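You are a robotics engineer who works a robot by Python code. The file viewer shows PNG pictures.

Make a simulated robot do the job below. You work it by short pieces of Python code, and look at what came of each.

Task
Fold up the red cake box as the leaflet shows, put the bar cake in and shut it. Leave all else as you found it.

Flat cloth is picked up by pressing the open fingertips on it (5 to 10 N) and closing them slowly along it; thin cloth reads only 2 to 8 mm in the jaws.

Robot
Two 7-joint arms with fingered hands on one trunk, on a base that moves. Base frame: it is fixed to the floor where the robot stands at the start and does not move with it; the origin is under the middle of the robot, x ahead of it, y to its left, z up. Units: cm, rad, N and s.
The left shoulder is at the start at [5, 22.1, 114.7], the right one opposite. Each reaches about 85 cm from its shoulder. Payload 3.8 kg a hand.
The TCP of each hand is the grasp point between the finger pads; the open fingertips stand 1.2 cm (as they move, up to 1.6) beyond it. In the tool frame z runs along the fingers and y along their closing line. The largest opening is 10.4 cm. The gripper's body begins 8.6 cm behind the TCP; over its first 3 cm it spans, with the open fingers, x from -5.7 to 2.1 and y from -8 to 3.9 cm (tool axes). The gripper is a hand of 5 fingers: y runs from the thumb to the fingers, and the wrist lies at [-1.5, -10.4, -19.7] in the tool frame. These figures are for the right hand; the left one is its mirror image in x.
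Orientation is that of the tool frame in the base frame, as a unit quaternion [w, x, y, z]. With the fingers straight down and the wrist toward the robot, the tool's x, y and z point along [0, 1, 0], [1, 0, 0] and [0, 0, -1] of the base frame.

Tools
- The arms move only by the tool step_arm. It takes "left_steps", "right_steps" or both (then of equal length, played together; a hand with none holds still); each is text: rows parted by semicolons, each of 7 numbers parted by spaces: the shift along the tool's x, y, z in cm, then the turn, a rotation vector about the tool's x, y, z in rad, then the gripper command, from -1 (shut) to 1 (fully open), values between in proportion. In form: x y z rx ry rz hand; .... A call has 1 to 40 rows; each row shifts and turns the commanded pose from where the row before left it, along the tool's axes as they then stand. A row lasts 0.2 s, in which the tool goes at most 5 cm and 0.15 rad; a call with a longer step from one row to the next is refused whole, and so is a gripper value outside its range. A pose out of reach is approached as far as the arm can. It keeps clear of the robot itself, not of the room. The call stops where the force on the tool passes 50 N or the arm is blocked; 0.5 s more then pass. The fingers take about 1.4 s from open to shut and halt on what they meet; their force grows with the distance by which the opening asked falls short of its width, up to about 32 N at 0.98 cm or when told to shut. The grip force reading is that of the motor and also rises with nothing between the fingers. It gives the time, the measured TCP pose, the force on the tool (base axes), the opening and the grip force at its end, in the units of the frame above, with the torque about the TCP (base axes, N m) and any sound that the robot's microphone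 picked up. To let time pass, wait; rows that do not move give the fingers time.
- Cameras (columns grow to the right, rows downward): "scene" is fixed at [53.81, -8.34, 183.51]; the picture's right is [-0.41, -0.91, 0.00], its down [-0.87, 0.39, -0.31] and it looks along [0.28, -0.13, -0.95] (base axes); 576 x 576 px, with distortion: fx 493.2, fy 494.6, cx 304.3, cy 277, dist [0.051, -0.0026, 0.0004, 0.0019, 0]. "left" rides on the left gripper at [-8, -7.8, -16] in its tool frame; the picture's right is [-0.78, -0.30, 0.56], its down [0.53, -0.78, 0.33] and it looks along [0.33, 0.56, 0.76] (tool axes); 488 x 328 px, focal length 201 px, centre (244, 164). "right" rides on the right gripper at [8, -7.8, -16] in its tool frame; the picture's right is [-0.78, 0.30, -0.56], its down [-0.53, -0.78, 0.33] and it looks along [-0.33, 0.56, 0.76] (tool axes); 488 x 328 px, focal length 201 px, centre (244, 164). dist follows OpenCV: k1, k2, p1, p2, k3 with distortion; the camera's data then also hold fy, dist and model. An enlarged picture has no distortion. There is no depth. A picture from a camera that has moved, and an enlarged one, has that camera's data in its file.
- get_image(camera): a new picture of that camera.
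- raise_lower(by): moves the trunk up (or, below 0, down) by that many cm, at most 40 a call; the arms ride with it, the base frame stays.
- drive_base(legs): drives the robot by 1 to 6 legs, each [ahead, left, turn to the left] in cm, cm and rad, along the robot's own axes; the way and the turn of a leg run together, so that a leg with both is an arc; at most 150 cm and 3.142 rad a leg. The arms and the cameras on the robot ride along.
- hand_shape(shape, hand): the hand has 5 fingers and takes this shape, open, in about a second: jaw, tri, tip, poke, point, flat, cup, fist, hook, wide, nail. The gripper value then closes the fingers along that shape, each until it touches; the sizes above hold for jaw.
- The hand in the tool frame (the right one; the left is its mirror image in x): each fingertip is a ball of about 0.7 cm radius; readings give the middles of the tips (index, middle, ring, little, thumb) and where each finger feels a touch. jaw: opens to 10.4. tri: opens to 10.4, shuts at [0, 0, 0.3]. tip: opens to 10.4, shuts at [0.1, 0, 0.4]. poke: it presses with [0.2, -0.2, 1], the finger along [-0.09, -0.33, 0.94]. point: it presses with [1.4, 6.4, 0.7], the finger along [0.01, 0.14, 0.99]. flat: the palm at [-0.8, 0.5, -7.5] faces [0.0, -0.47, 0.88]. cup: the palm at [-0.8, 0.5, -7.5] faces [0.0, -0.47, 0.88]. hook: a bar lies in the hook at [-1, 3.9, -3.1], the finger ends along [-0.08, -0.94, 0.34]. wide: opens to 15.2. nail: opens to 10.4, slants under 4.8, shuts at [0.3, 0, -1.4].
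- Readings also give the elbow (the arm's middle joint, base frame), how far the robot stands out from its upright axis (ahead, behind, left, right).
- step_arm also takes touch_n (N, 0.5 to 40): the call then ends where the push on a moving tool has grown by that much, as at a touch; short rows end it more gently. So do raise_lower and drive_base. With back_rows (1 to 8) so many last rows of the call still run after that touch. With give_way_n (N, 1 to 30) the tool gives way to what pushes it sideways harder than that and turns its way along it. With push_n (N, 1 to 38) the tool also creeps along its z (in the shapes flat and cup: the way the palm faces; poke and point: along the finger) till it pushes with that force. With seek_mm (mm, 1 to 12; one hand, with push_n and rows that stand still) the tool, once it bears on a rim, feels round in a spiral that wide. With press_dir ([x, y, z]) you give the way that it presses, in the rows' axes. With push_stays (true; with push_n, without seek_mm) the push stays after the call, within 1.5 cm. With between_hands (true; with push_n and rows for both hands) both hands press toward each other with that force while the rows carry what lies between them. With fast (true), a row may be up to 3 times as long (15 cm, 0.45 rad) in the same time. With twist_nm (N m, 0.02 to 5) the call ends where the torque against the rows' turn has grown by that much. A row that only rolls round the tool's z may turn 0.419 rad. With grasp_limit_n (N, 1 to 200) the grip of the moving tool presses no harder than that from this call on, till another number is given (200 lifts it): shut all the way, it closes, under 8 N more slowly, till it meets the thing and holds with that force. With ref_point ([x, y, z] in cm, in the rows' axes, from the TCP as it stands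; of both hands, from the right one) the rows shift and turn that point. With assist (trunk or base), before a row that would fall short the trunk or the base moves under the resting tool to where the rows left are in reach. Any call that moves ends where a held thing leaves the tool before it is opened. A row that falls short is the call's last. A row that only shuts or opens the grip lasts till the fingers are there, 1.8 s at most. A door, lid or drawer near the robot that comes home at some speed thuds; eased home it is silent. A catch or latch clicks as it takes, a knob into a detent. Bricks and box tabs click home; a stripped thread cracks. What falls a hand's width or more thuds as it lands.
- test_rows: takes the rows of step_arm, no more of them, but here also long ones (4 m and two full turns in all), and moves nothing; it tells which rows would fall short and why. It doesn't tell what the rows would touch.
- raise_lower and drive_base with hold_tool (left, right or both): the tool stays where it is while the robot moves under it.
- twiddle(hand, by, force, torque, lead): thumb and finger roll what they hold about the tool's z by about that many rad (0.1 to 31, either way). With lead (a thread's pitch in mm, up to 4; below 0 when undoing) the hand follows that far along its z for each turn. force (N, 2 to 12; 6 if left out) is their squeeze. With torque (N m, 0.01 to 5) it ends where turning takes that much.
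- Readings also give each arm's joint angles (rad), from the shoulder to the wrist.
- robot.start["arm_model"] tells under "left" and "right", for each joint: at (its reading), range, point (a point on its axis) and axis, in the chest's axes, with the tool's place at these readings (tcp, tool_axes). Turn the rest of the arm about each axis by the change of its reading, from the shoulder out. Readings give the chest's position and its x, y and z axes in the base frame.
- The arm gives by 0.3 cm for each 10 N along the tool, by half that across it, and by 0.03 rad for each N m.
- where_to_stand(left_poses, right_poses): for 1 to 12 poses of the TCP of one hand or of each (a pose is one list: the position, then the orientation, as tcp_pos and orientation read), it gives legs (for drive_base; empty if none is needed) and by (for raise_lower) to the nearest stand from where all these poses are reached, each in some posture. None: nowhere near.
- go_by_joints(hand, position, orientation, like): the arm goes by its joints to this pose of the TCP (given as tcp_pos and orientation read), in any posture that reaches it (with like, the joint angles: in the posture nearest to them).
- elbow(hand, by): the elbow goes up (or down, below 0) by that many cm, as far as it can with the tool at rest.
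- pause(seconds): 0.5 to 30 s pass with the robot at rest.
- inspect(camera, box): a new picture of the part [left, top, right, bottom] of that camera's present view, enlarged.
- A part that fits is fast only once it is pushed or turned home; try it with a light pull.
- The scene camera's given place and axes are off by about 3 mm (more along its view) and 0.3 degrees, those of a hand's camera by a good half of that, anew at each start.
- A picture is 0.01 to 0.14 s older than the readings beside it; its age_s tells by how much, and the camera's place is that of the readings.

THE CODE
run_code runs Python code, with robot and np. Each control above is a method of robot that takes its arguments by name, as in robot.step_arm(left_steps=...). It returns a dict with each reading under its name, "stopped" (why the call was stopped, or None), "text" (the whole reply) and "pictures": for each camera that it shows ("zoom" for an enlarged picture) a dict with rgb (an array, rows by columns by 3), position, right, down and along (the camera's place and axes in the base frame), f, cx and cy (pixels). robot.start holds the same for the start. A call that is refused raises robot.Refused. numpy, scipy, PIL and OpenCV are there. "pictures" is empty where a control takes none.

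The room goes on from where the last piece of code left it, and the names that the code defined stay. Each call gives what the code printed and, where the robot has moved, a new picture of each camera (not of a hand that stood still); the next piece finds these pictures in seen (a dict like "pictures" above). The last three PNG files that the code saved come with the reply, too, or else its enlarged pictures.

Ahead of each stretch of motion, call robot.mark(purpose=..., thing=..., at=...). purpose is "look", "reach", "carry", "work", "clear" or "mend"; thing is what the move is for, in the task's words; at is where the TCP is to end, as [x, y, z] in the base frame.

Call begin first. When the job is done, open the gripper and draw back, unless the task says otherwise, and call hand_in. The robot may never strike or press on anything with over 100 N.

Request:
begin()

```text
The code runs in /workdir/runs/start0.
time_s: 0.0
left_tcp_pos: [53.32, -10.04, 98.15]
left_orientation: [0.0, 0.707, 0.707, 0.001]
left_ft_force: [1.2, -0.3, 0.4]
left_torque: [-0.01, 0.01, 0.02]
left_finger_gap: 10.36
left_gripper_force: 0.0
left_shape: jaw
left_fingertips: [[-0.58, 5.82, 0.25], [1.11, 5.88, 0.45], [2.86, 6.01, 0.01], [4.35, 5.68, -1.93], [0.01, -5.93, 0.18]]
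left_joint angles: [1.279, -0.012, -1.012, 1.534, 0.417, -1.799, 1.056]
left_elbow: [32.12, 19.32, 103.92]
right_tcp_pos: [36.35, -45.73, 88.8]
right_orientation: [0.0, 0.707, 0.707, 0.0]
right_ft_force: [-0.2, 0.4, 0.3]
right_torque: [0.0, -0.01, 0.0]
right_finger_gap: 10.35
right_gripper_force: 0.0
right_shape: jaw
right_fingertips: [[0.61, 5.79, 0.34], [-1.11, 5.87, 0.35], [-2.81, 5.88, -0.04], [-4.34, 5.6, -1.85], [-0.05, -5.86, 0.16]]
right_joint angles: [0.236, 2.358, -0.86, 2.211, 0.653, 0.009, 1.398]
right_elbow: [4.92, -44.06, 133.85]
trunk travel left (down, up): [-22.5, 23.1]
robot x, y, heading: [-0.2, -0.19, 0.003]
stands out: [61.0, 35.6, 33.7, 52.0]
chest position: [1.02, 0.05, 115.24]
chest axes: [[0.99, 0.0, -0.141], [0.0, 1.0, 0.0001], [0.141, -0.0001, 0.99]]
at 0 s; pictures: scene, right, left
```

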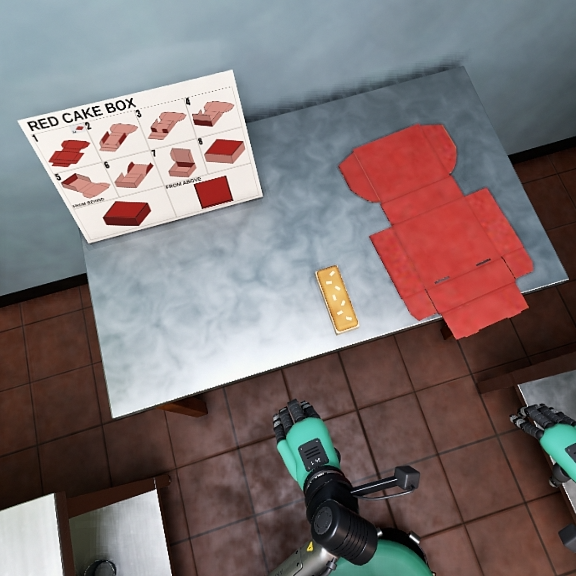

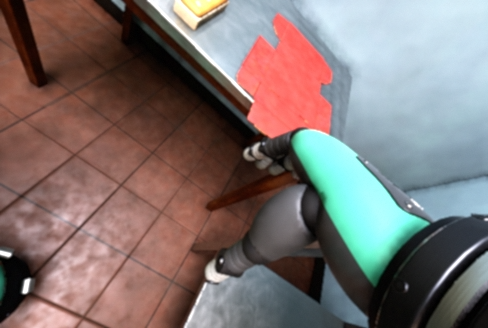

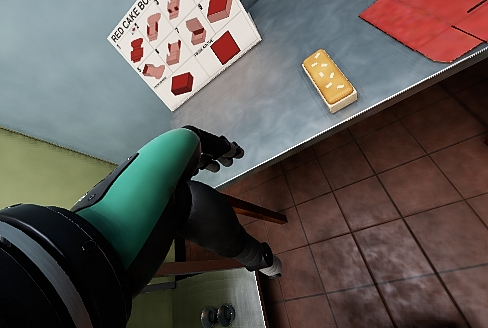

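```python
from PIL import Image
print(robot.start.keys())
r=robot.inspect(camera="scene", box=[10,60,270,250])
Image.fromarray(r['pictures']['zoom']['rgb']).save('a.png')
print(r['text'])
print({k:v for k,v in r['pictures']['zoom'].items() if k!='rgb'}, r['pictures']['zoom']['rgb'].shape)
r=robot.inspect(camera="scene", box=[320,110,560,350])
Image.fromarray(r['pictures']['zoom']['rgb']).save('b.png')
print({k:v for k,v in robot.start['pictures']['scene'].items() if k!='rgb'})
```

```text
dict_keys(['stopped', 'text', 'time_s', 'left_tcp_pos', 'left_orientation', 'left_ft_force', 'left_torque', 'left_finger_gap', 'left_gripper_force', 'left_shape', 'left_fingertips', 'left_joint angles', 'left_elbow', 'right_tcp_pos', 'right_orientation', 'right_ft_force', 'right_torque', 'right_finger_gap', 'right_gripper_force', 'right_shape', 'right_fingertips', 'right_joint angles', 'right_elbow', 'trunk travel left (down, up)', 'robot x, y, heading', 'stands out', 'chest position', 'chest axes', 'pictures', 'arm_model'])
2.25 times; it has an f, cx and cy of its own
{'position': array([ 53.81,  -8.34, 183.51]), 'right': array([-0.4095, -0.9123,  0.    ]), 'down': array([-0.8672,  0.3893, -0.3104]), 'along': array([ 0.2831, -0.1271, -0.9506]), 'f': 1109.4, 'cx': 652.8, 'cy': 559.0, 'age_s': 0.082} (576, 576, 3)
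{'position': array([ 53.81,  -8.34, 183.51]), 'right': array([-0.4095, -0.9123,  0.    ]), 'down': array([-0.8672,  0.3893, -0.3104]), 'along': array([ 0.2831, -0.1271, -0.9506]), 'f': 493.2, 'cx': 304.3, 'cy': 277.0, 'fy': 494.6, 'dist': array([ 0.051 , -0.0026,  0.0004,  0.0019,  0.    ]), 'model': 'radial', 'age_s': 0.082}
at 0 s; pictures: a.png, b.png
```

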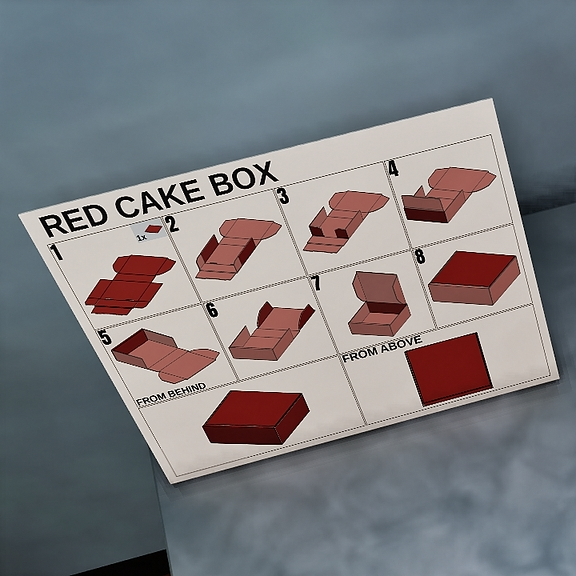

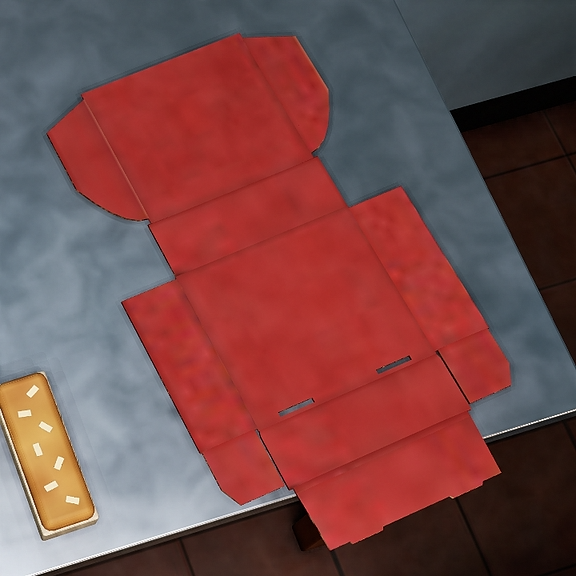

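```python
ims=[]
for box in [[40,115,100,175],[85,105,145,165],[135,95,195,155],[183,83,243,143],[55,155,115,215],[105,145,165,205],[155,135,215,195],[193,120,253,180]]:
    r=robot.inspect(camera="scene", box=box)
    ims.append(r['pictures']['zoom']['rgb'])
print([i.shape for i in ims])
Image.fromarray(np.vstack([np.hstack(ims[0:2]),np.hstack(ims[2:4])])).save('a.png')
Image.fromarray(np.vstack([np.hstack(ims[4:6]),np.hstack(ims[6:8])])).save('b.png')
ims=[]
for box in [[85,180,165,260],[175,150,255,230]]:
    r=robot.inspect(camera="scene", box=box)
    ims.append(r['pictures']['zoom']['rgb'])
Image.fromarray(np.hstack(ims)).save('c.png')
```

```text
[(576, 576, 3), (576, 576, 3), (576, 576, 3), (576, 576, 3), (576, 576, 3), (576, 576, 3), (576, 576, 3), (576, 576, 3)]
at 0 s; pictures: a.png, b.png, c.png
```

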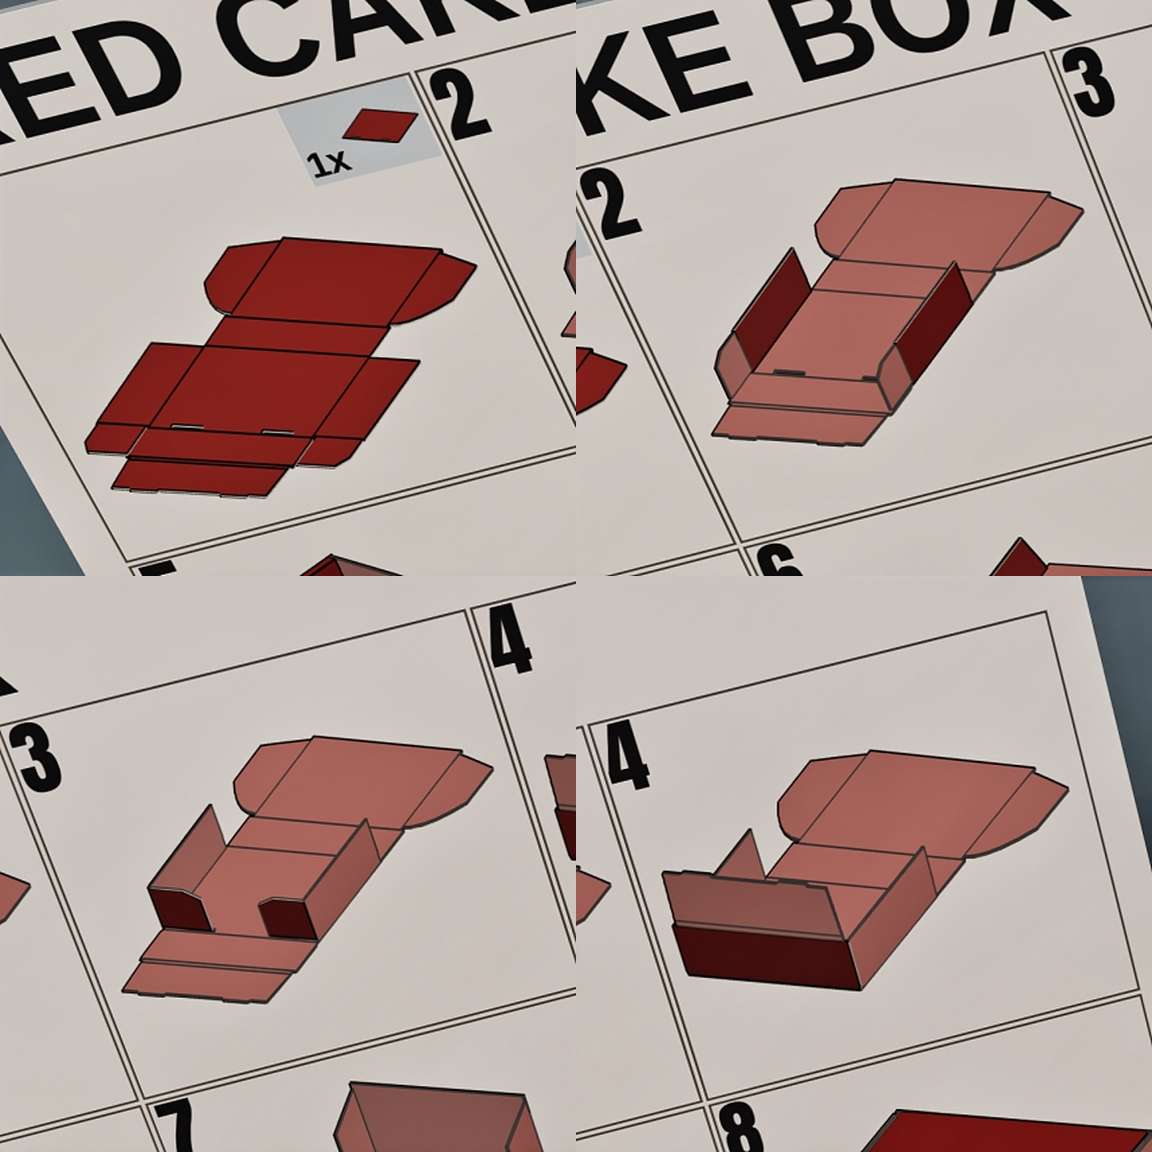

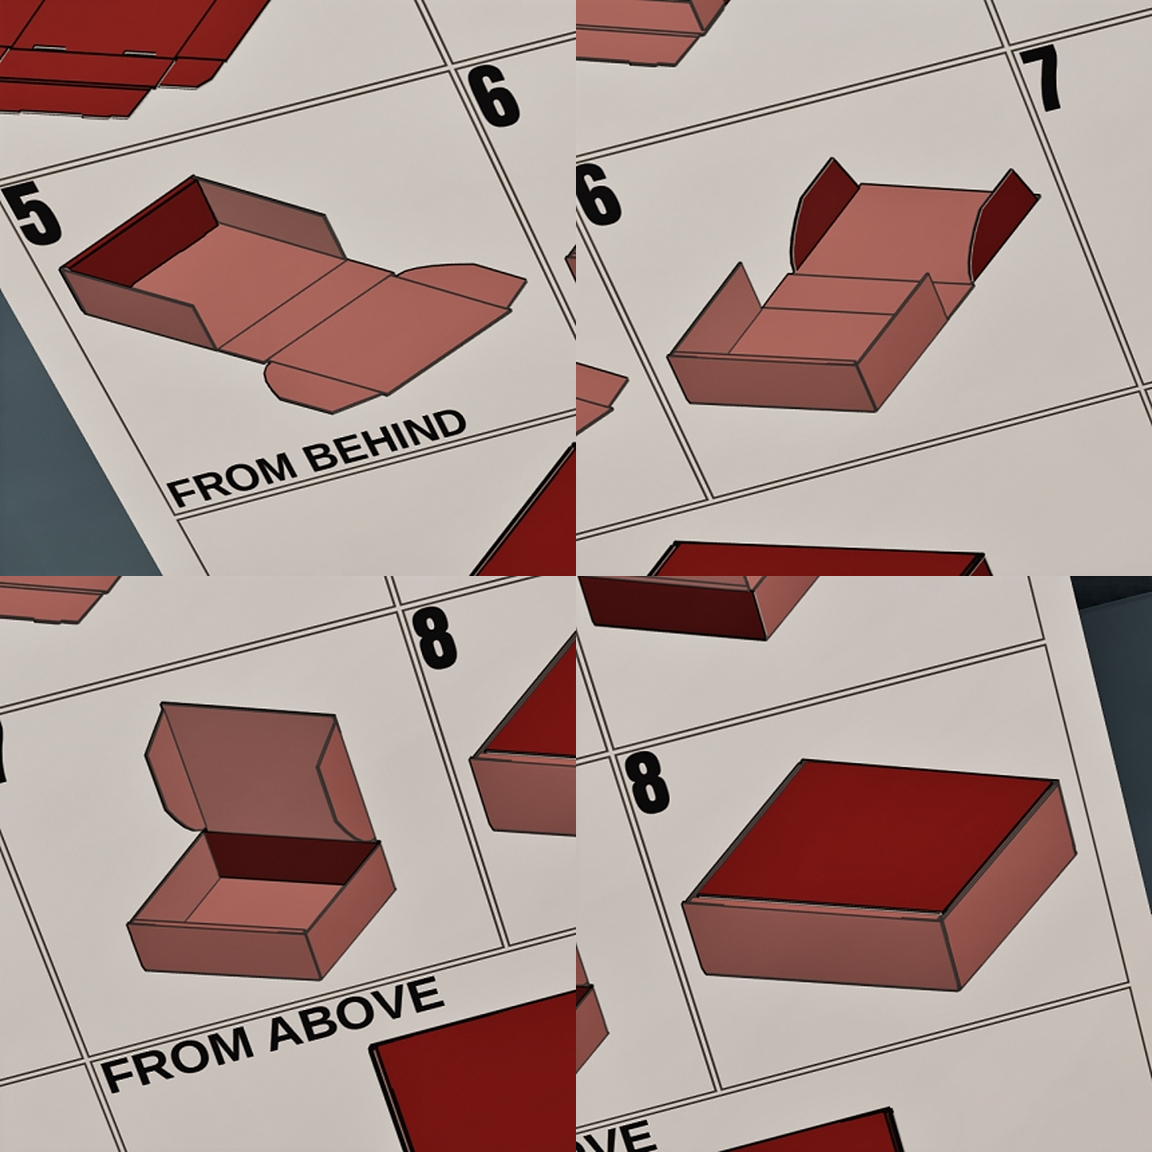

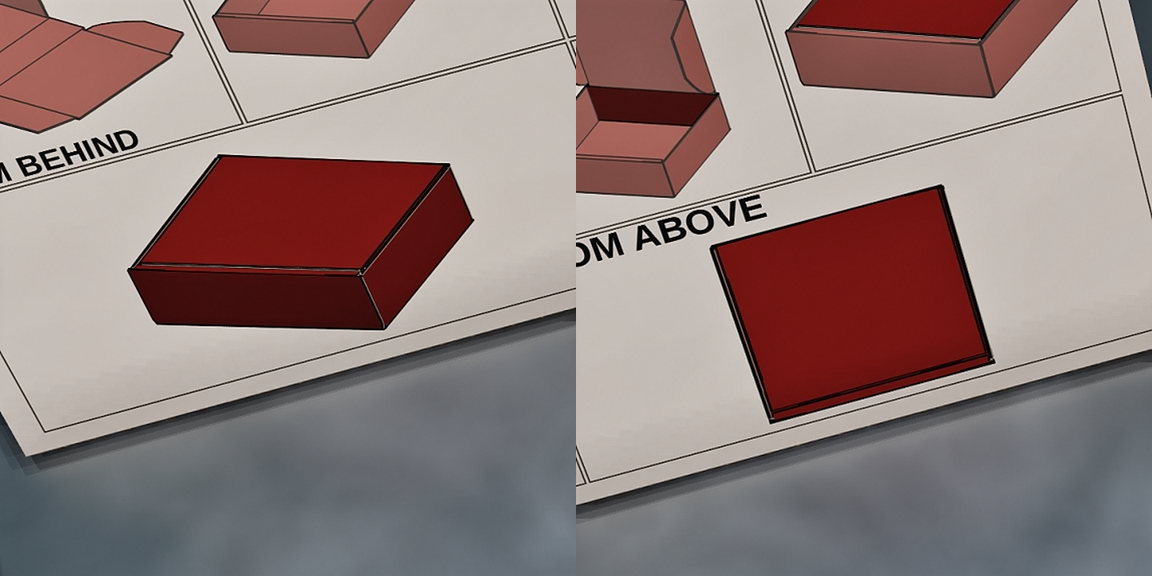

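```python
import cv2, pickle
Z={}
def zoom(cam,box,name):
    r=robot.inspect(camera=cam, box=box)
    p=r['pictures']['zoom']; Z[name]=p
    Image.fromarray(p['rgb']).save(name+'.png')
    print(name,p['rgb'].shape,p['f'],p['cx'],p['cy'])
    return p
zoom('left',[280,0,488,140],'L0')
zoom('right',[160,0,370,145],'R0')
zoom('scene',[300,220,460,380],'S0')
print(robot.start['arm_model'])
```

```text
L0 (328, 488, 3) 471.7 -83.7 384.2
R0 (328, 488, 3) 455.4 196.5 371.0
S0 (576, 576, 3) 1783.7 16.2 205.3
{'left': {'at': [1.27898, -0.01134, -1.01212, 1.53362, 0.41766, -1.79891, 1.05575], 'range': [[-1.15192, 2.96706], [-0.40143, 2.56563], [-2.56563, 2.56563], [0.03491, 2.51327], [-2.86234, 2.86234], [-2.00713, 2.00713], [-3.00197, 3.00197]], 'point': [[3.97, 15.22, 0.02], [3.97, 22.13, 0.02], [12.36, 22.03, -2.5], [32.36, 19.28, -6.87], [37.05, 10.45, -2.53], [41.04, -8.46, 8.61], [44.93, -8.46, 4.73]], 'axis': [[0.0, -1.0, 0.0001], [0.2875, 0.0001, 0.9578], [-0.9577, 0.0114, 0.2875], [-0.2496, -0.5302, -0.8103], [-0.1787, 0.8476, -0.4996], [-0.6142, -0.4928, -0.6164], [-0.7083, -0.0001, 0.7059]], 'slides': [False, False, False, False, False, False, False], 'tcp': [54.16, -9.96, -9.44], 'tool_axes': [[-0.0001, 1.0, 0.0], [0.99, 0.0001, 0.1409], [0.1409, 0.0, -0.99]]}, 'right': {'at': [0.2351, 2.35846, -0.86027, 2.21133, 0.6531, 0.00925, 1.39818], 'range': [[-1.15192, 2.96706], [-0.40143, 2.56563], [-2.56563, 2.56563], [0.03491, 2.51327], [-2.86234, 2.86234], [-2.00713, 2.00713], [-3.00197, 3.00197]], 'point': [[3.97, -15.19, 0.02], [3.97, -22.09, 0.03], [2.52, -28.27, 6.06], [1.39, -44.28, 19.06], [9.76, -47.0, 12.63], [25.54, -47.21, -3.13], [29.44, -47.21, -7.01]], 'axis': [[0.0, -1.0, 0.0001], [-0.9724, 0.0, -0.2332], [-0.1653, -0.7054, 0.6892], [0.6298, 0.4623, 0.6242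], [0.7073, -0.0092, -0.7068], [0.6952, -0.1717, 0.698], [0.7085, -0.0002, -0.7057]], 'slides': [False, False, False, False, False, False, False], 'tcp': [38.66, -45.71, -21.19], 'tool_axes': [[0.0, 1.0, -0.0002], [0.99, 0.0, 0.1411], [0.1411, -0.0002, -0.99]]}}
at 0 s; pictures: L0.png, R0.png, S0.png
```

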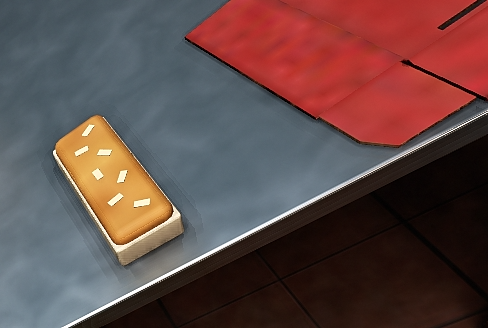

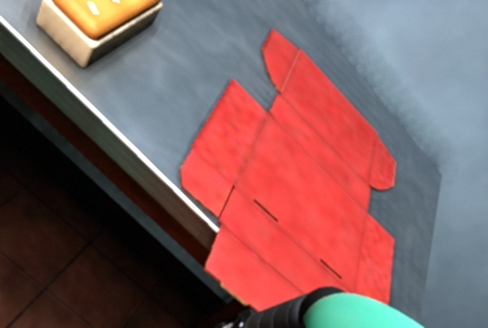

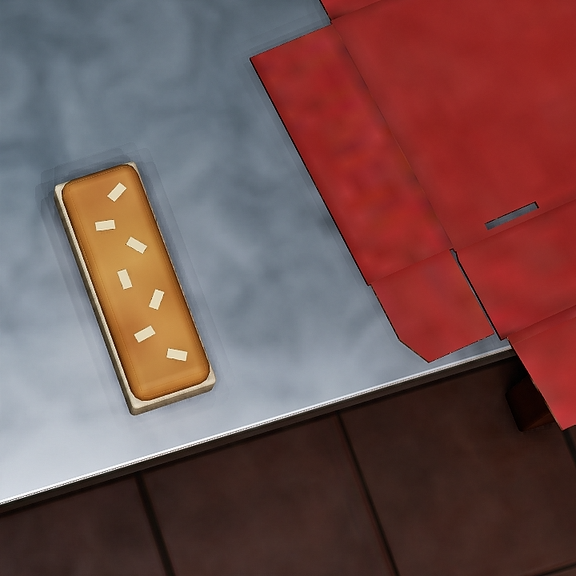

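```python
def ray(p,u,v):
    if 'dist' in p and p.get('dist') is not None:
        K=np.array([[p['f'],0,p['cx']],[0,p.get('fy',p['f']),p['cy']],[0,0,1]])
        x,y=cv2.undistortPoints(np.array([[[u,v]]],float),K,np.array(p['dist']))[0,0]
    else:
        x=(u-p['cx'])/p['f'];y=(v-p['cy'])/p['f']
    d=np.array(p['right'])*x+np.array(p['down'])*y+np.array(p['along'])
    return np.array(p['position'],float),d/np.linalg.norm(d)
def tri(*obs):
    A=np.zeros((3,3));b=np.zeros(3);rs=[]
    for p,u,v in obs:
        o,d=ray(p,u,v);M=np.eye(3)-np.outer(d,d);A+=M;b+=M@o;rs.append((o,M))
    X=np.linalg.solve(A,b)
    return X.round(2),[round(np.linalg.norm(M@(X-o)),2) for o,M in rs]
def onz(p,u,v,z):
    o,d=ray(p,u,v);return o+d*(z-o[2])/d[2]
def proj(p,X):
    X=np.atleast_2d(X)-np.array(p['position'])
    c=np.stack([X@p['right'],X@p['down'],X@p['along']],1)
    if p.get('dist') is not None:
        K=np.array([[p['f'],0,p['cx']],[0,p.get('fy',p['f']),p['cy']],[0,0,1]])
        return cv2.projectPoints(c,np.zeros(3),np.zeros(3),K,np.array(p['dist']))[0][:,0]
    return np.stack([c[:,0]/c[:,2]*p['f']+p['cx'],c[:,1]/c[:,2]*p['f']+p['cy']],1)
S,L,R=Z['S0'],Z['L0'],Z['R0']
print(tri((S,250,59),(L,185,38),(R,233,79)))
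print(tri((S,429,362),(L,400,146),(R,182,185)))
print(tri((S,398,339),(L,359,142),(R,181,169)))
print(tri((S,452,250),(L,404,61),(R,234,185)))
print(tri((S,487,226),(L,440,27),(R,254,200)))
print(tri((S,133,413),(L,124,266),(R,82,68)))
```

```text
(array([ 88.59, -40.59,  76.6 ]), [np.float64(0.07), np.float64(0.1), np.float64(0.15)])
(array([ 66.13, -41.59,  76.74]), [np.float64(0.09), np.float64(0.09), np.float64(0.12)])
(array([ 68.26, -40.69,  76.49]), [np.float64(0.17), np.float64(0.13), np.float64(0.2)])
(array([ 71.85, -46.28,  76.73]), [np.float64(0.07), np.float64(0.11), np.float64(0.13)])
(array([ 72.4 , -49.05,  76.71]), [np.float64(0.13), np.float64(0.18), np.float64(0.14)])
(array([ 72.2 , -25.43,  74.02]), [np.float64(1.77), np.float64(1.35), np.float64(2.83)])
at 0 s; pictures: none, as the robot has not moved
```

```python
def ortho(p,x0,x1,y0,y1,z,s=20,grid=5,name=None):
    # image: up = +x, left = +y
    H=int((x1-x0)*s);W=int((y1-y0)*s)
    xs=x1-(np.arange(H)+.5)/s; ys=y1-(np.arange(W)+.5)/s
    X,Y=np.meshgrid(xs,ys,indexing='ij')
    P=np.stack([X.ravel(),Y.ravel(),np.full(X.size,z)],1)
    uv=proj(p,P).reshape(H,W,2).astype(np.float32)
    im=cv2.remap(p['rgb'],uv[...,0],uv[...,1],cv2.INTER_CUBIC)
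    return im
def gridit(im,x0,x1,y0,y1,s,grid=5):
    im=im.copy()
    for x in np.arange(np.ceil(x0/grid)*grid,x1,grid):
        v=int((x1-x)*s); cv2.line(im,(0,v),(12,v),(255,255,0),1); cv2.putText(im,f'{x:g}',(14,v+4),0,0.4,(255,255,0),1)
    for y in np.arange(np.ceil(y0/grid)*grid,y1,grid):
        u=int((y1-y)*s); cv2.line(im,(u,0),(u,12),(255,255,0),1); cv2.putText(im,f'{y:g}',(u-10,24),0,0.4,(255,255,0),1)
    return im
ps=[zoom('scene',b,f'T{i}') for i,b in enumerate([[330,110,470,250],[350,220,480,350],[430,170,560,300],[420,230,545,355]])]
x0,x1,y0,y1,s=55,118,-80,-22,18
acc=None
big=zoom('scene',[300,100,570,370],'B')
im=ortho(big,x0,x1,y0,y1,76.65,s)
for p in ps:
    o=ortho(p,x0,x1,y0,y1,76.65,s)
    m=ortho({**p,'rgb':np.full_like(p['rgb'],255)},x0,x1,y0,y1,76.65,s)[...,0]>254
    m=cv2.erode(m.astype(np.uint8),np.ones((7,7)))>0
    im[m]=o[m]
IM0=im
Image.fromarray(gridit(im,x0,x1,y0,y1,s)).save('o.png')
import os
for i in range(4): os.remove(f'T{i}.png')
os.remove('B.png')
```

```text
T0 (576, 576, 3) 2043.7 -105.5 686.5
T1 (576, 576, 3) 2195.1 -201.5 252.6
T2 (576, 576, 3) 2203.6 -553.2 473.8
T3 (576, 576, 3) 2289.5 -530.0 216.7
B (576, 576, 3) 1060.0 12.0 376.9
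at 0 s; pictures: o.png
```

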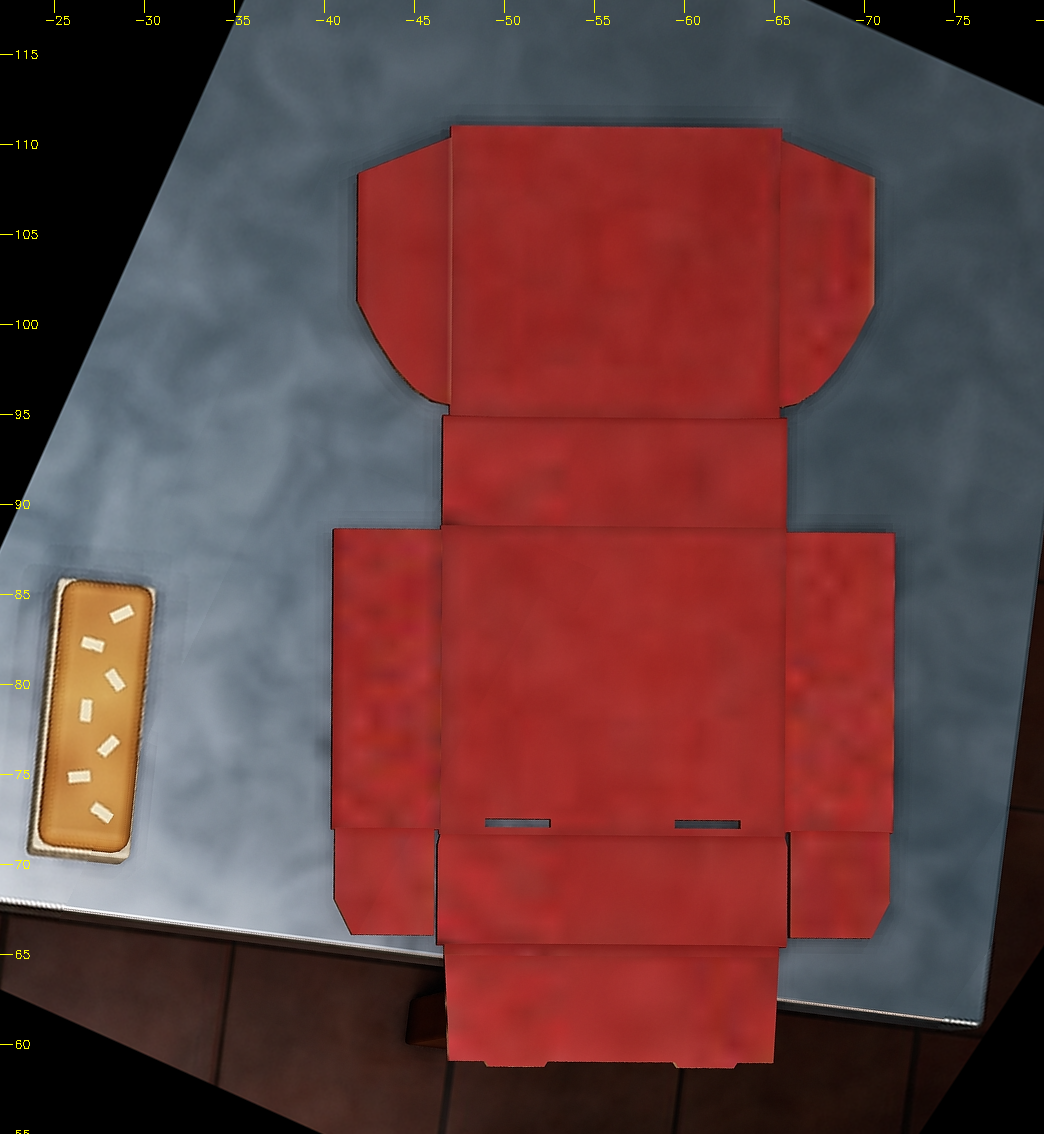

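```python
a=zoom('left',[395,20,480,77],'a')
b=zoom('right',[250,5,350,72],'b')
ims=[zoom('scene',bx,'c')['rgb'] for bx in [[335,145,395,205],[410,115,470,175],[405,265,465,325],[480,245,540,305]]]
Image.fromarray(np.vstack([np.hstack(ims[0:2]),np.hstack(ims[2:4])])).save('c.png')
sc=robot.start['pictures']['scene']
for nm,(u,v),z in [('table FL',(112,417),76.4),('table FR',(568,279),76.4),('table BR',(464,66),76.4),('side table corner',(518,385),76.4),('side table edge',(576,368),76.4),('side table edge2',(553,480),76.4),('rail',(478,380),0),('left table',(57,494),76.4),('leg FR',(448,338),0),('leg FL',(205,408),0)]:
    print(nm,onz(sc,u,v,z).round(1))
```

```text
a (328, 488, 3) 1155.9 -866.9 827.1
b (328, 488, 3) 982.5 -29.3 776.4
c (576, 576, 3) 4744.9 -293.7 1263.0
c (576, 576, 3) 4784.8 -1016.2 1554.8
c (576, 576, 3) 4764.7 -967.6 115.1
c (576, 576, 3) 4784.8 -1684.8 307.3
table FL [74.3 26.2 76.4]
table FR [ 61.1 -76.5  76.4]
table BR [121.4 -84.3  76.4]
side table corner [ 45.5 -53.9  76.4]
side table edge [ 43.7 -66.8  76.4]
side table edge2 [ 27.3 -50.2  76.4]
rail [ 46.9 -74.3   0. ]
left table [64.9 40.  76.4]
leg FR [ 64.6 -72.1   0. ]
leg FL [78.1 19.8 -0. ]
at 0 s; pictures: a.png, b.png, c.png
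```

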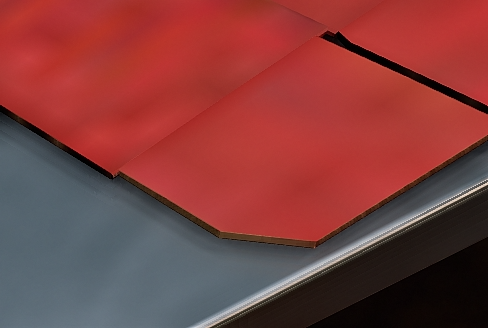

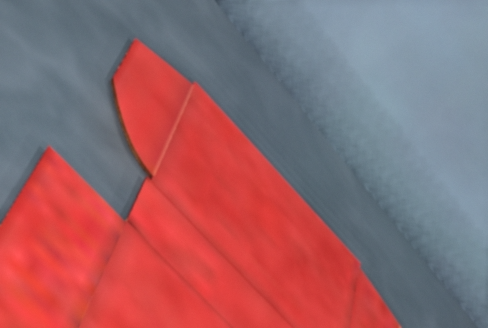

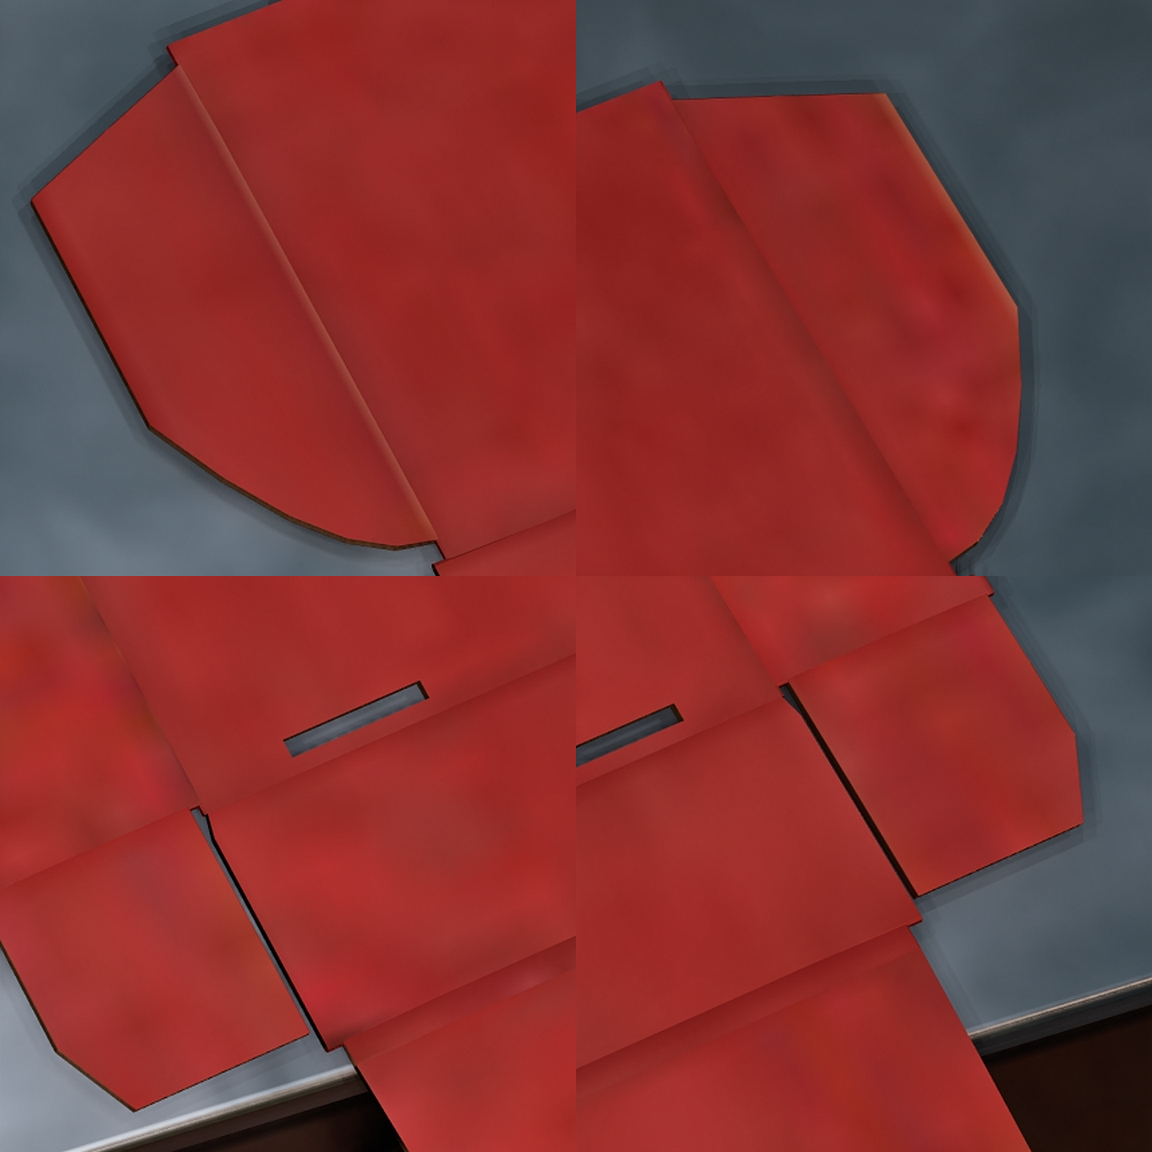

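```python
a=zoom('scene',[400,320,576,496],'a')
b=zoom('scene',[260,416,460,576],'b')
c=zoom('right',[0,130,330,328],'c')
rp=robot.start['pictures']['right'];lp=robot.start['pictures']['left']
print(tri((sc,518,385),(rp,205,281)))
print(tri((sc,57,494),(lp,257,268)))
```

```text
a (576, 576, 3) 1637.1 -311.5 -139.9
b (576, 576, 3) 1433.8 128.4 -296.8
c (328, 488, 3) 297.7 360.8 85.5
(array([  35.52, -108.28,  -48.8 ]), [np.float64(1.05), np.float64(1.05)])
(array([  93.37,  173.72, -218.39]), [np.float64(1.98), np.float64(1.98)])
at 0 s; pictures: a.png, b.png, c.png
```

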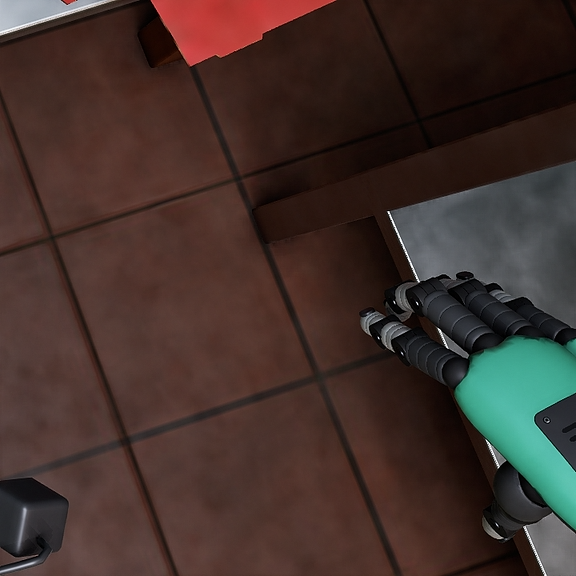

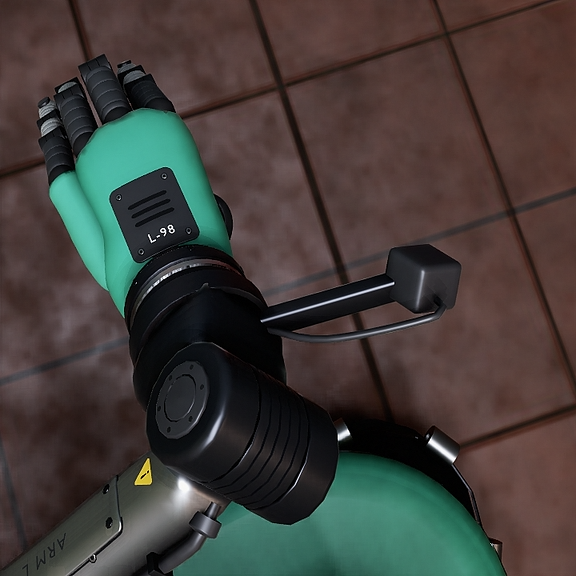

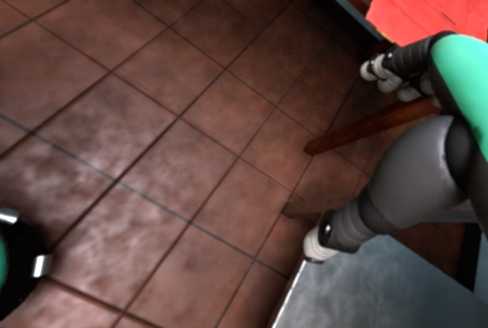

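```python
A,B,C=Z['a'],Z['b'],Z['c']
print('base sensors',tri((B,441,443),(C,8,214)),tri((B,441,443),(C,42,265)),tri((B,342,431),(C,8,214)),tri((B,342,431),(C,42,265)))
print('side leg foot',tri((A,268,243),(C,283,213)), onz(A,268,243,0),onz(A,252,210,0))
for z in [20,25,30,35]: print(z,onz(A,388,211,z).round(1),onz(A,547,576,z).round(1),onz(C,272,328,z).round(1),onz(C,390,236,z).round(1))
print('left foot',onz(sc,168,478,0))
for z in [70,75,80,85,90]: print(z,onz(sc,57,494,z).round(1),onz(sc,75,576,z).round(1))
# cake
print('sprinkles',tri((S,117,192),(L,88,130)),tri((S,177,355),(L,142,203)),tri((S,145,333),(L,115,200)),tri((S,124,279),(L,97,174)))
print('tray corners',tri((S,134,413),(L,124,266)),tri((S,131,403),(L,118,252)),tri((S,215,380),(L,181,214)),tri((S,56,186),(L,53,152)))
a=zoom('scene',[0,440,180,576],'a')
b=zoom('right',[170,180,400,328],'b')
c=zoom('left',[290,40,400,120],'c')
```

```text
base sensors (array([ 23.03, -24.11,  45.81]), [np.float64(0.7), np.float64(0.7)]) (array([ 15.  , -27.53,  13.31]), [np.float64(0.06), np.float64(0.06)]) (array([ 21.28, -18.12,  18.05]), [np.float64(0.04), np.float64(0.04)]) (array([  7.67, -21.48, -44.6 ]), [np.float64(1.27), np.float64(1.27)])
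side leg foot (array([ 42.47, -71.86,   4.03]), [np.float64(0.52), np.float64(0.52)]) [ 42.20908949 -72.72324287   0.        ] [ 46.0143544  -72.92648585   0.        ]
20 [ 41.3 -78.   20. ] [  7.  -73.9  20. ] [ 16.8 -75.9  20. ] [  47.2 -103.8   20. ]
25 [ 41.7 -75.9  25. ] [  8.5 -71.9  25. ] [ 17.5 -73.6  25. ] [ 46.1 -99.9  25. ]
30 [ 42.1 -73.8  30. ] [  9.9 -69.8  30. ] [ 18.2 -71.4  30. ] [ 45. -96.  30.]
35 [ 42.5 -71.6  35. ] [ 11.3 -67.8  35. ] [ 18.9 -69.1  35. ] [ 43.9 -92.1  35. ]
left foot [61.78974295 39.28282256  0.        ]
70 [65.5 42.9 70. ] [49.6 43.4 70. ]
75 [65.  40.7 75. ] [49.8 41.1 75. ]
80 [64.5 38.4 80. ] [50.  38.8 80. ]
85 [64.  36.2 85. ] [50.2 36.5 85. ]
90 [63.5 33.9 90. ] [50.4 34.3 90. ]
sprinkles (array([ 82.78, -28.1 ,  80.39]), [np.float64(0.02), np.float64(0.02)]) (array([ 72.09, -26.99,  80.54]), [np.float64(0.02), np.float64(0.02)]) (array([ 74.1 , -25.82,  80.4 ]), [np.float64(0.02), np.float64(0.02)]) (array([ 77.6 , -26.13,  80.49]), [np.float64(0.02), np.float64(0.02)])
tray corners (array([ 70.59, -23.7 ,  76.74]), [np.float64(0.01), np.float64(0.01)]) (array([ 70.94, -23.66,  78.45]), [np.float64(0.1), np.float64(0.1)]) (array([ 70.01, -28.67,  79.22]), [np.float64(0.07), np.float64(0.07)]) (array([ 85.11, -25.09,  78.88]), [np.float64(0.0), np.float64(0.0)])
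a (576, 576, 3) 1613.0 975.7 -405.9
b (328, 488, 3) 427.2 157.0 -20.0
c (328, 488, 3) 825.5 -170.1 508.4
at 0 s; pictures: a.png, b.png, c.png
```

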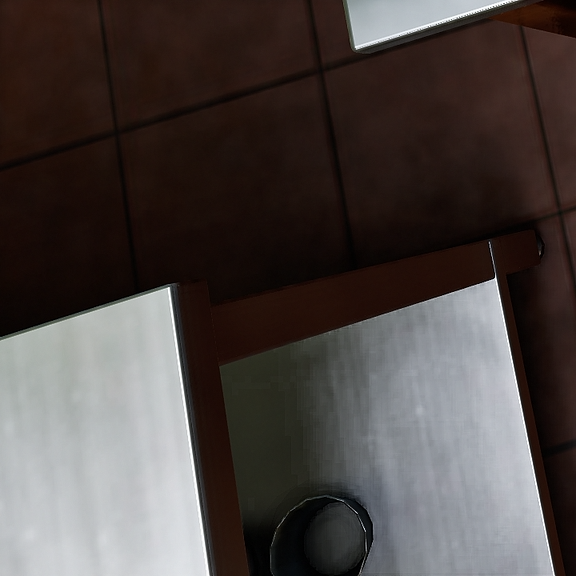

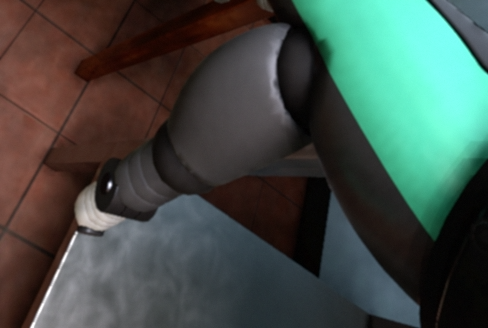

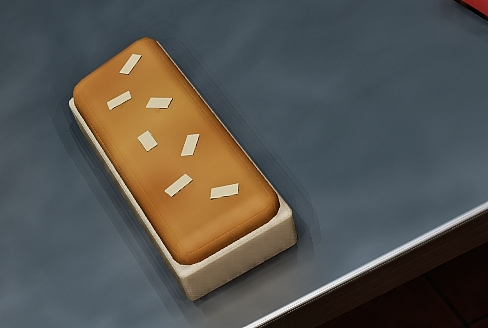

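```python
from scipy.spatial.transform import Rotation as Rot, Slerp
from scipy.optimize import least_squares
ST=dict(robot.start)
def upd(r):
    for k,v in r.items():
        if k not in('pictures',): ST[k]=v
    return r
def q2R(q): return Rot.from_quat([q[1],q[2],q[3],q[0]]).as_matrix()
def R2q(R):
    q=Rot.from_matrix(R).as_quat(); return [float(q[3]),float(q[0]),float(q[1]),float(q[2])]
def rv(axis,deg): 
    a=np.array(axis,float); return Rot.from_rotvec(a/np.linalg.norm(a)*np.radians(deg)).as_matrix()
R0=np.array([[0,1,0],[1,0,0],[0,0,-1]],float).T
def ori(yaw=0,pitch=0,roll=0):
    # yaw: direction of tool y (deg, from +x to left); pitch>0: tool z swings toward tool y (fingers side rises); roll about heading
    return rv([0,0,1],yaw)@rv([1,0,0],roll)@rv([0,1,0],-pitch)@R0
def pose(h): return np.array(ST[h+'_tcp_pos'],float),q2R(ST[h+'_orientation'])
AM=robot.start['arm_model']
def fk(h,q,pts=False):
    m=AM[h];R=np.eye(3);t=np.zeros(3);P=[]
    for i in range(7):
        p=np.array(m['point'][i]);a=np.array(m['axis'][i]);a=a/np.linalg.norm(a)
        P.append(R@p+t)
        Ri=Rot.from_rotvec(a*(q[i]-m['at'][i])).as_matrix()
        t=t+R@(p-Ri@p);R=R@Ri
    out=(R@np.array(m['tcp'])+t, R@np.array(m['tool_axes']).T)
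    return out+(P,) if pts else out
def chest(stand=None,dz=0):
    c=np.array(ST['chest position'],float);A=np.array(ST['chest axes'],float).T
    if stand is None: return c+[0,0,dz],A
    x,y,th=ST['robot x, y, heading']
    Q=rv([0,0,1],stand[2]-np.degrees(th))
    return Q@(c-[x,y,0])+[stand[0],stand[1],dz],Q@A
def ik(h,p,R,q0=None,stand=None,dz=0):
    c,A=chest(stand,dz);pl=A.T@(p-c);Rl=A.T@R
    rg=np.array(AM[h]['range']);mid=rg.mean(1);hw=(rg[:,1]-rg[:,0])/2
    q0=np.array(ST[h+'_joint angles'] if q0 is None else q0)
    def f(q):
        a,b=fk(h,q)
        return np.r_[a-pl,20*Rot.from_matrix(b@Rl.T).as_rotvec(),0.25*((q-mid)/hw)**3,0.03*(q-q0)]
    s=least_squares(f,np.clip(q0,rg[:,0]+.01,rg[:,1]-.01),bounds=(rg[:,0],rg[:,1]))
    a,b,P=fk(h,s.x,True)
    return s.x,round(float(np.linalg.norm(s.fun[:6])),2),(A@P[3]+c).round(0),round(float(np.min(hw-abs(s.x-mid))),2)
print(fk('left',ST['left_joint angles'])[0], chest()[1]@fk('left',ST['left_joint angles'])[0]+chest()[0])
T={'left':[((83,-42,76),ori(-80)),((83,-51,81),ori(-80)),((68,-49,80),ori(-70)),((73,-52,80),ori(0)),((85,-54,77.5),ori(-50))],
   'right':[((83,-70,76),ori(80)),((83,-61,81),ori(80)),((68,-63,80),ori(70)),((73,-60,80),ori(0)),((76,-59,77.5),ori(20)),((64,-56,77),ori(0,45)),((72,-56,80),ori(0))]}
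for stand,dz in [((26,-34,-12),0),((30,-34,-20),0),((30,-34,-20),-8),((28,-32,-25),-8)]:
    print(stand,dz)
    for h in T:
        q=[0.6,0.6,-0.6 ,1.5,0,-0.3,0.5]
        for p,R in T[h]:
            q,e,el,mg=ik(h,np.array(p,float),R,q,stand,dz);print('  ',h,p,q.round(2),e,el,mg)
```

```text
[54.1426422  -9.9925205  -9.41534684] [53.29365188 -9.94157896 98.28369482]
(26, -34, -12) 0
   left (83, -42, 76) [ 1.01  0.43 -1.    1.25  1.28 -1.02 -0.65] 0.0 [59. -8. 98.] 0.83
   left (83, -51, 81) [ 1.23  0.24 -1.18  1.1   1.33 -0.99 -0.51] 0.0 [ 62. -15. 102.] 0.64
   left (68, -49, 80) [ 1.02  0.5  -1.26  1.85  0.83 -1.04  0.25] 0.0 [59. -7. 98.] 0.66
   left (73, -52, 80) [ 1.34  0.14 -1.61  1.56  0.56 -1.55  1.7 ] 0.0 [ 63. -18. 104.] 0.46
   left (85, -54, 77.5) [ 1.23  0.14 -1.32  1.04  0.91 -0.85  0.27] 0.0 [ 62. -18. 102.] 0.54
   right (83, -70, 76) [ 1.32  0.25 -0.66  0.2   1.35 -1.44 -1.85] 1.2 [ 52. -68. 106.] 0.16
   right (83, -61, 81) [ 1.27  0.39 -1.02  0.75  1.67 -1.39 -1.43] 0.0 [ 50. -71. 104.] 0.62
   right (68, -63, 80) [ 0.86  1.   -0.91  1.7   1.67 -1.13 -1.01] 0.0 [ 34. -82. 103.] 0.81
   right (73, -60, 80) [ 0.85  0.91 -1.02  1.97  0.61 -1.11  0.79] 0.0 [ 36. -80. 101.] 0.55
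   right (76, -59, 77.5) [ 0.88  0.83 -1.03  1.74  0.88 -0.91  0.27] 0.0 [ 38. -79. 100.] 0.77
   right (64, -56, 77) [-0.01  0.97 -0.88  2.14 -1.24 -0.81  1.88] 0.0 [ 21. -79.  96.] 0.37
   right (72, -56, 80) [ 0.89  0.86 -1.11  2.02  0.54 -1.17  0.91] 0.0 [ 37. -80. 100.] 0.5
(30, -34, -20) 0
   left (83, -42, 76) [ 0.84  0.71 -0.94  1.61  1.2  -0.97 -0.44] 0.0 [64. -4. 98.] 0.91
   left (83, -51, 81) [ 1.09  0.52 -1.11  1.49  1.19 -1.   -0.26] 0.0 [ 68. -11. 100.] 0.92
   left (68, -49, 80) [ 0.91  0.68 -1.23  2.08  0.69 -1.09  0.44] 0.0 [65. -6. 98.] 0.43
   left (73, -52, 80) [ 1.42  0.29 -1.73  1.79  0.64 -1.63  1.93] 0.0 [ 70. -19. 106.] 0.38
   left (85, -54, 77.5) [ 1.13  0.42 -1.28  1.43  0.74 -0.95  0.53] 0.0 [ 68. -14. 100.] 0.82
   right (83, -70, 76) [ 1.33  0.13 -0.74  0.2   1.39 -1.46 -1.85] 0.73 [ 53. -68. 106.] 0.17
   right (83, -61, 81) [ 1.28  0.32 -1.11  0.83  1.69 -1.38 -1.4 ] 0.0 [ 50. -72. 104.] 0.63
   right (68, -63, 80) [ 0.94  0.92 -1.03  1.73  1.66 -1.15 -1.  ] 0.0 [ 34. -82. 102.] 0.78
   right (73, -60, 80) [ 0.89  0.82 -1.1   2.    0.59 -1.13  0.76] 0.0 [ 35. -80. 100.] 0.52
   right (76, -59, 77.5) [ 0.91  0.74 -1.09  1.78  0.85 -0.94  0.24] 0.0 [ 37. -79.  99.] 0.74
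   right (64, -56, 77) [ 0.04  0.96 -0.98  2.15 -1.29 -0.74  1.86] 0.0 [ 19. -77.  96.] 0.36
   right (72, -56, 80) [ 0.92  0.77 -1.19  2.05  0.51 -1.19  0.88] 0.0 [ 37. -79.  99.] 0.46
(30, -34, -20) -8
   left (83, -42, 76) [ 1.02  0.8  -1.    1.73  1.3  -1.05 -0.31] 0.0 [66. -3. 94.] 0.78
   left (83, -51, 81) [ 1.29  0.58 -1.18  1.58  1.31 -1.08 -0.16] 0.0 [ 70. -10.  97.] 0.93
   left (68, -49, 80) [ 1.24  0.73 -1.33  2.18  0.9  -1.14  0.57] 0.0 [69. -6. 97.] 0.33
   left (73, -52, 80) [ 1.78  0.27 -1.83  1.88  0.97 -1.58  2.02] 0.0 [ 71. -20. 108.] 0.42
   left (85, -54, 77.5) [ 1.33  0.48 -1.35  1.54  0.89 -1.04  0.59] 0.0 [ 70. -13.  97.] 0.88
   right (83, -70, 76) [ 1.39  0.3  -1.01  0.52  1.67 -1.54 -1.62] 0.01 [ 51. -72.  99.] 0.46
   right (83, -61, 81) [ 1.42  0.39 -1.17  0.96  1.8  -1.43 -1.27] 0.0 [ 50. -74. 100.] 0.58
   right (68, -63, 80) [ 1.14  0.99 -1.08  1.82  1.77 -1.22 -0.89] 0.0 [ 35. -83.  98.] 0.69
   right (73, -60, 80) [ 1.22  0.9  -1.25  2.09  0.8  -1.2   0.85] 0.0 [ 37. -82.  98.] 0.42
   right (76, -59, 77.5) [ 1.15  0.82 -1.19  1.89  1.   -1.02  0.33] 0.0 [ 39. -81.  96.] 0.62
   right (64, -56, 77) [ 0.04  1.07 -0.88  2.41 -1.01 -0.78  1.62] 0.0 [ 19. -79.  91.] 0.1
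   right (72, -56, 80) [ 1.24  0.83 -1.3   2.14  0.74 -1.27  0.96] 0.0 [ 39. -82.  98.] 0.37
(28, -32, -25) -8
   left (83, -42, 76) [ 0.99  0.84 -0.95  1.7   1.31 -1.04 -0.31] 0.0 [66. -3. 94.] 0.81
   left (83, -51, 81) [ 1.27  0.63 -1.14  1.54  1.31 -1.07 -0.17] 0.0 [ 70. -10.  97.] 0.93
   left (68, -49, 80) [ 1.23  0.78 -1.3   2.15  0.91 -1.13  0.58] 0.0 [69. -6. 97.] 0.37
   left (73, -52, 80) [ 1.77  0.34 -1.82  1.84  0.96 -1.59  2.  ] 0.0 [ 71. -20. 107.] 0.42
   left (85, -54, 77.5) [ 1.33  0.53 -1.32  1.5   0.9  -1.04  0.58] 0.0 [ 70. -13.  97.] 0.93
   right (83, -70, 76) [ 1.48  0.06 -0.85  0.2   1.46 -1.5  -1.79] 2.42 [ 50. -66. 102.] 0.16
   right (83, -61, 81) [ 1.53  0.01 -1.08  0.34  1.69 -1.54 -1.56] 0.03 [ 51. -64. 103.] 0.31
   right (68, -63, 80) [ 1.24  0.8  -1.14  1.62  1.78 -1.28 -0.99] 0.0 [ 34. -80.  98.] 0.72
   right (73, -60, 80) [ 1.26  0.76 -1.26  1.92  0.85 -1.16  0.73] 0.0 [ 35. -79.  97.] 0.59
   right (76, -59, 77.5) [ 1.2   0.66 -1.2   1.7   1.07 -1.02  0.19] 0.0 [ 37. -78.  96.] 0.81
   right (64, -56, 77) [-0.11  0.78 -0.59  2.32 -0.73 -0.47  1.2 ] 0.0 [ 12. -70.  85.] 0.19
   right (72, -56, 80) [ 1.24  0.7  -1.27  1.98  0.78 -1.24  0.82] 0.0 [ 36. -78.  97.] 0.53
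at 0 s; pictures: none, as the robot has not moved
```

```python
p=robot.get_image(camera='right')['pictures']['right']
im=cv2.resize(p['rgb'],None,fx=2.4,fy=2.4,interpolation=cv2.INTER_CUBIC)
im=(255*(im/255.)**0.7).astype(np.uint8)
for z in range(0,131,10):
    u,v=proj(p,[44,-74,z])[0]*2.4
    cv2.circle(im,(int(u),int(v)),3,(255,255,0),-1);cv2.putText(im,str(z),(int(u),int(v)-6),0,0.4,(255,255,0))
Image.fromarray(im).save('a.png')
p=robot.get_image(camera='left')['pictures']['left']
im=cv2.resize(p['rgb'],None,fx=2.4,fy=2.4,interpolation=cv2.INTER_CUBIC)
im=(255*(im/255.)**0.6).astype(np.uint8)
Image.fromarray(im).save('b.png')
```

```text
at 0 s; pictures: a.png, b.png
```

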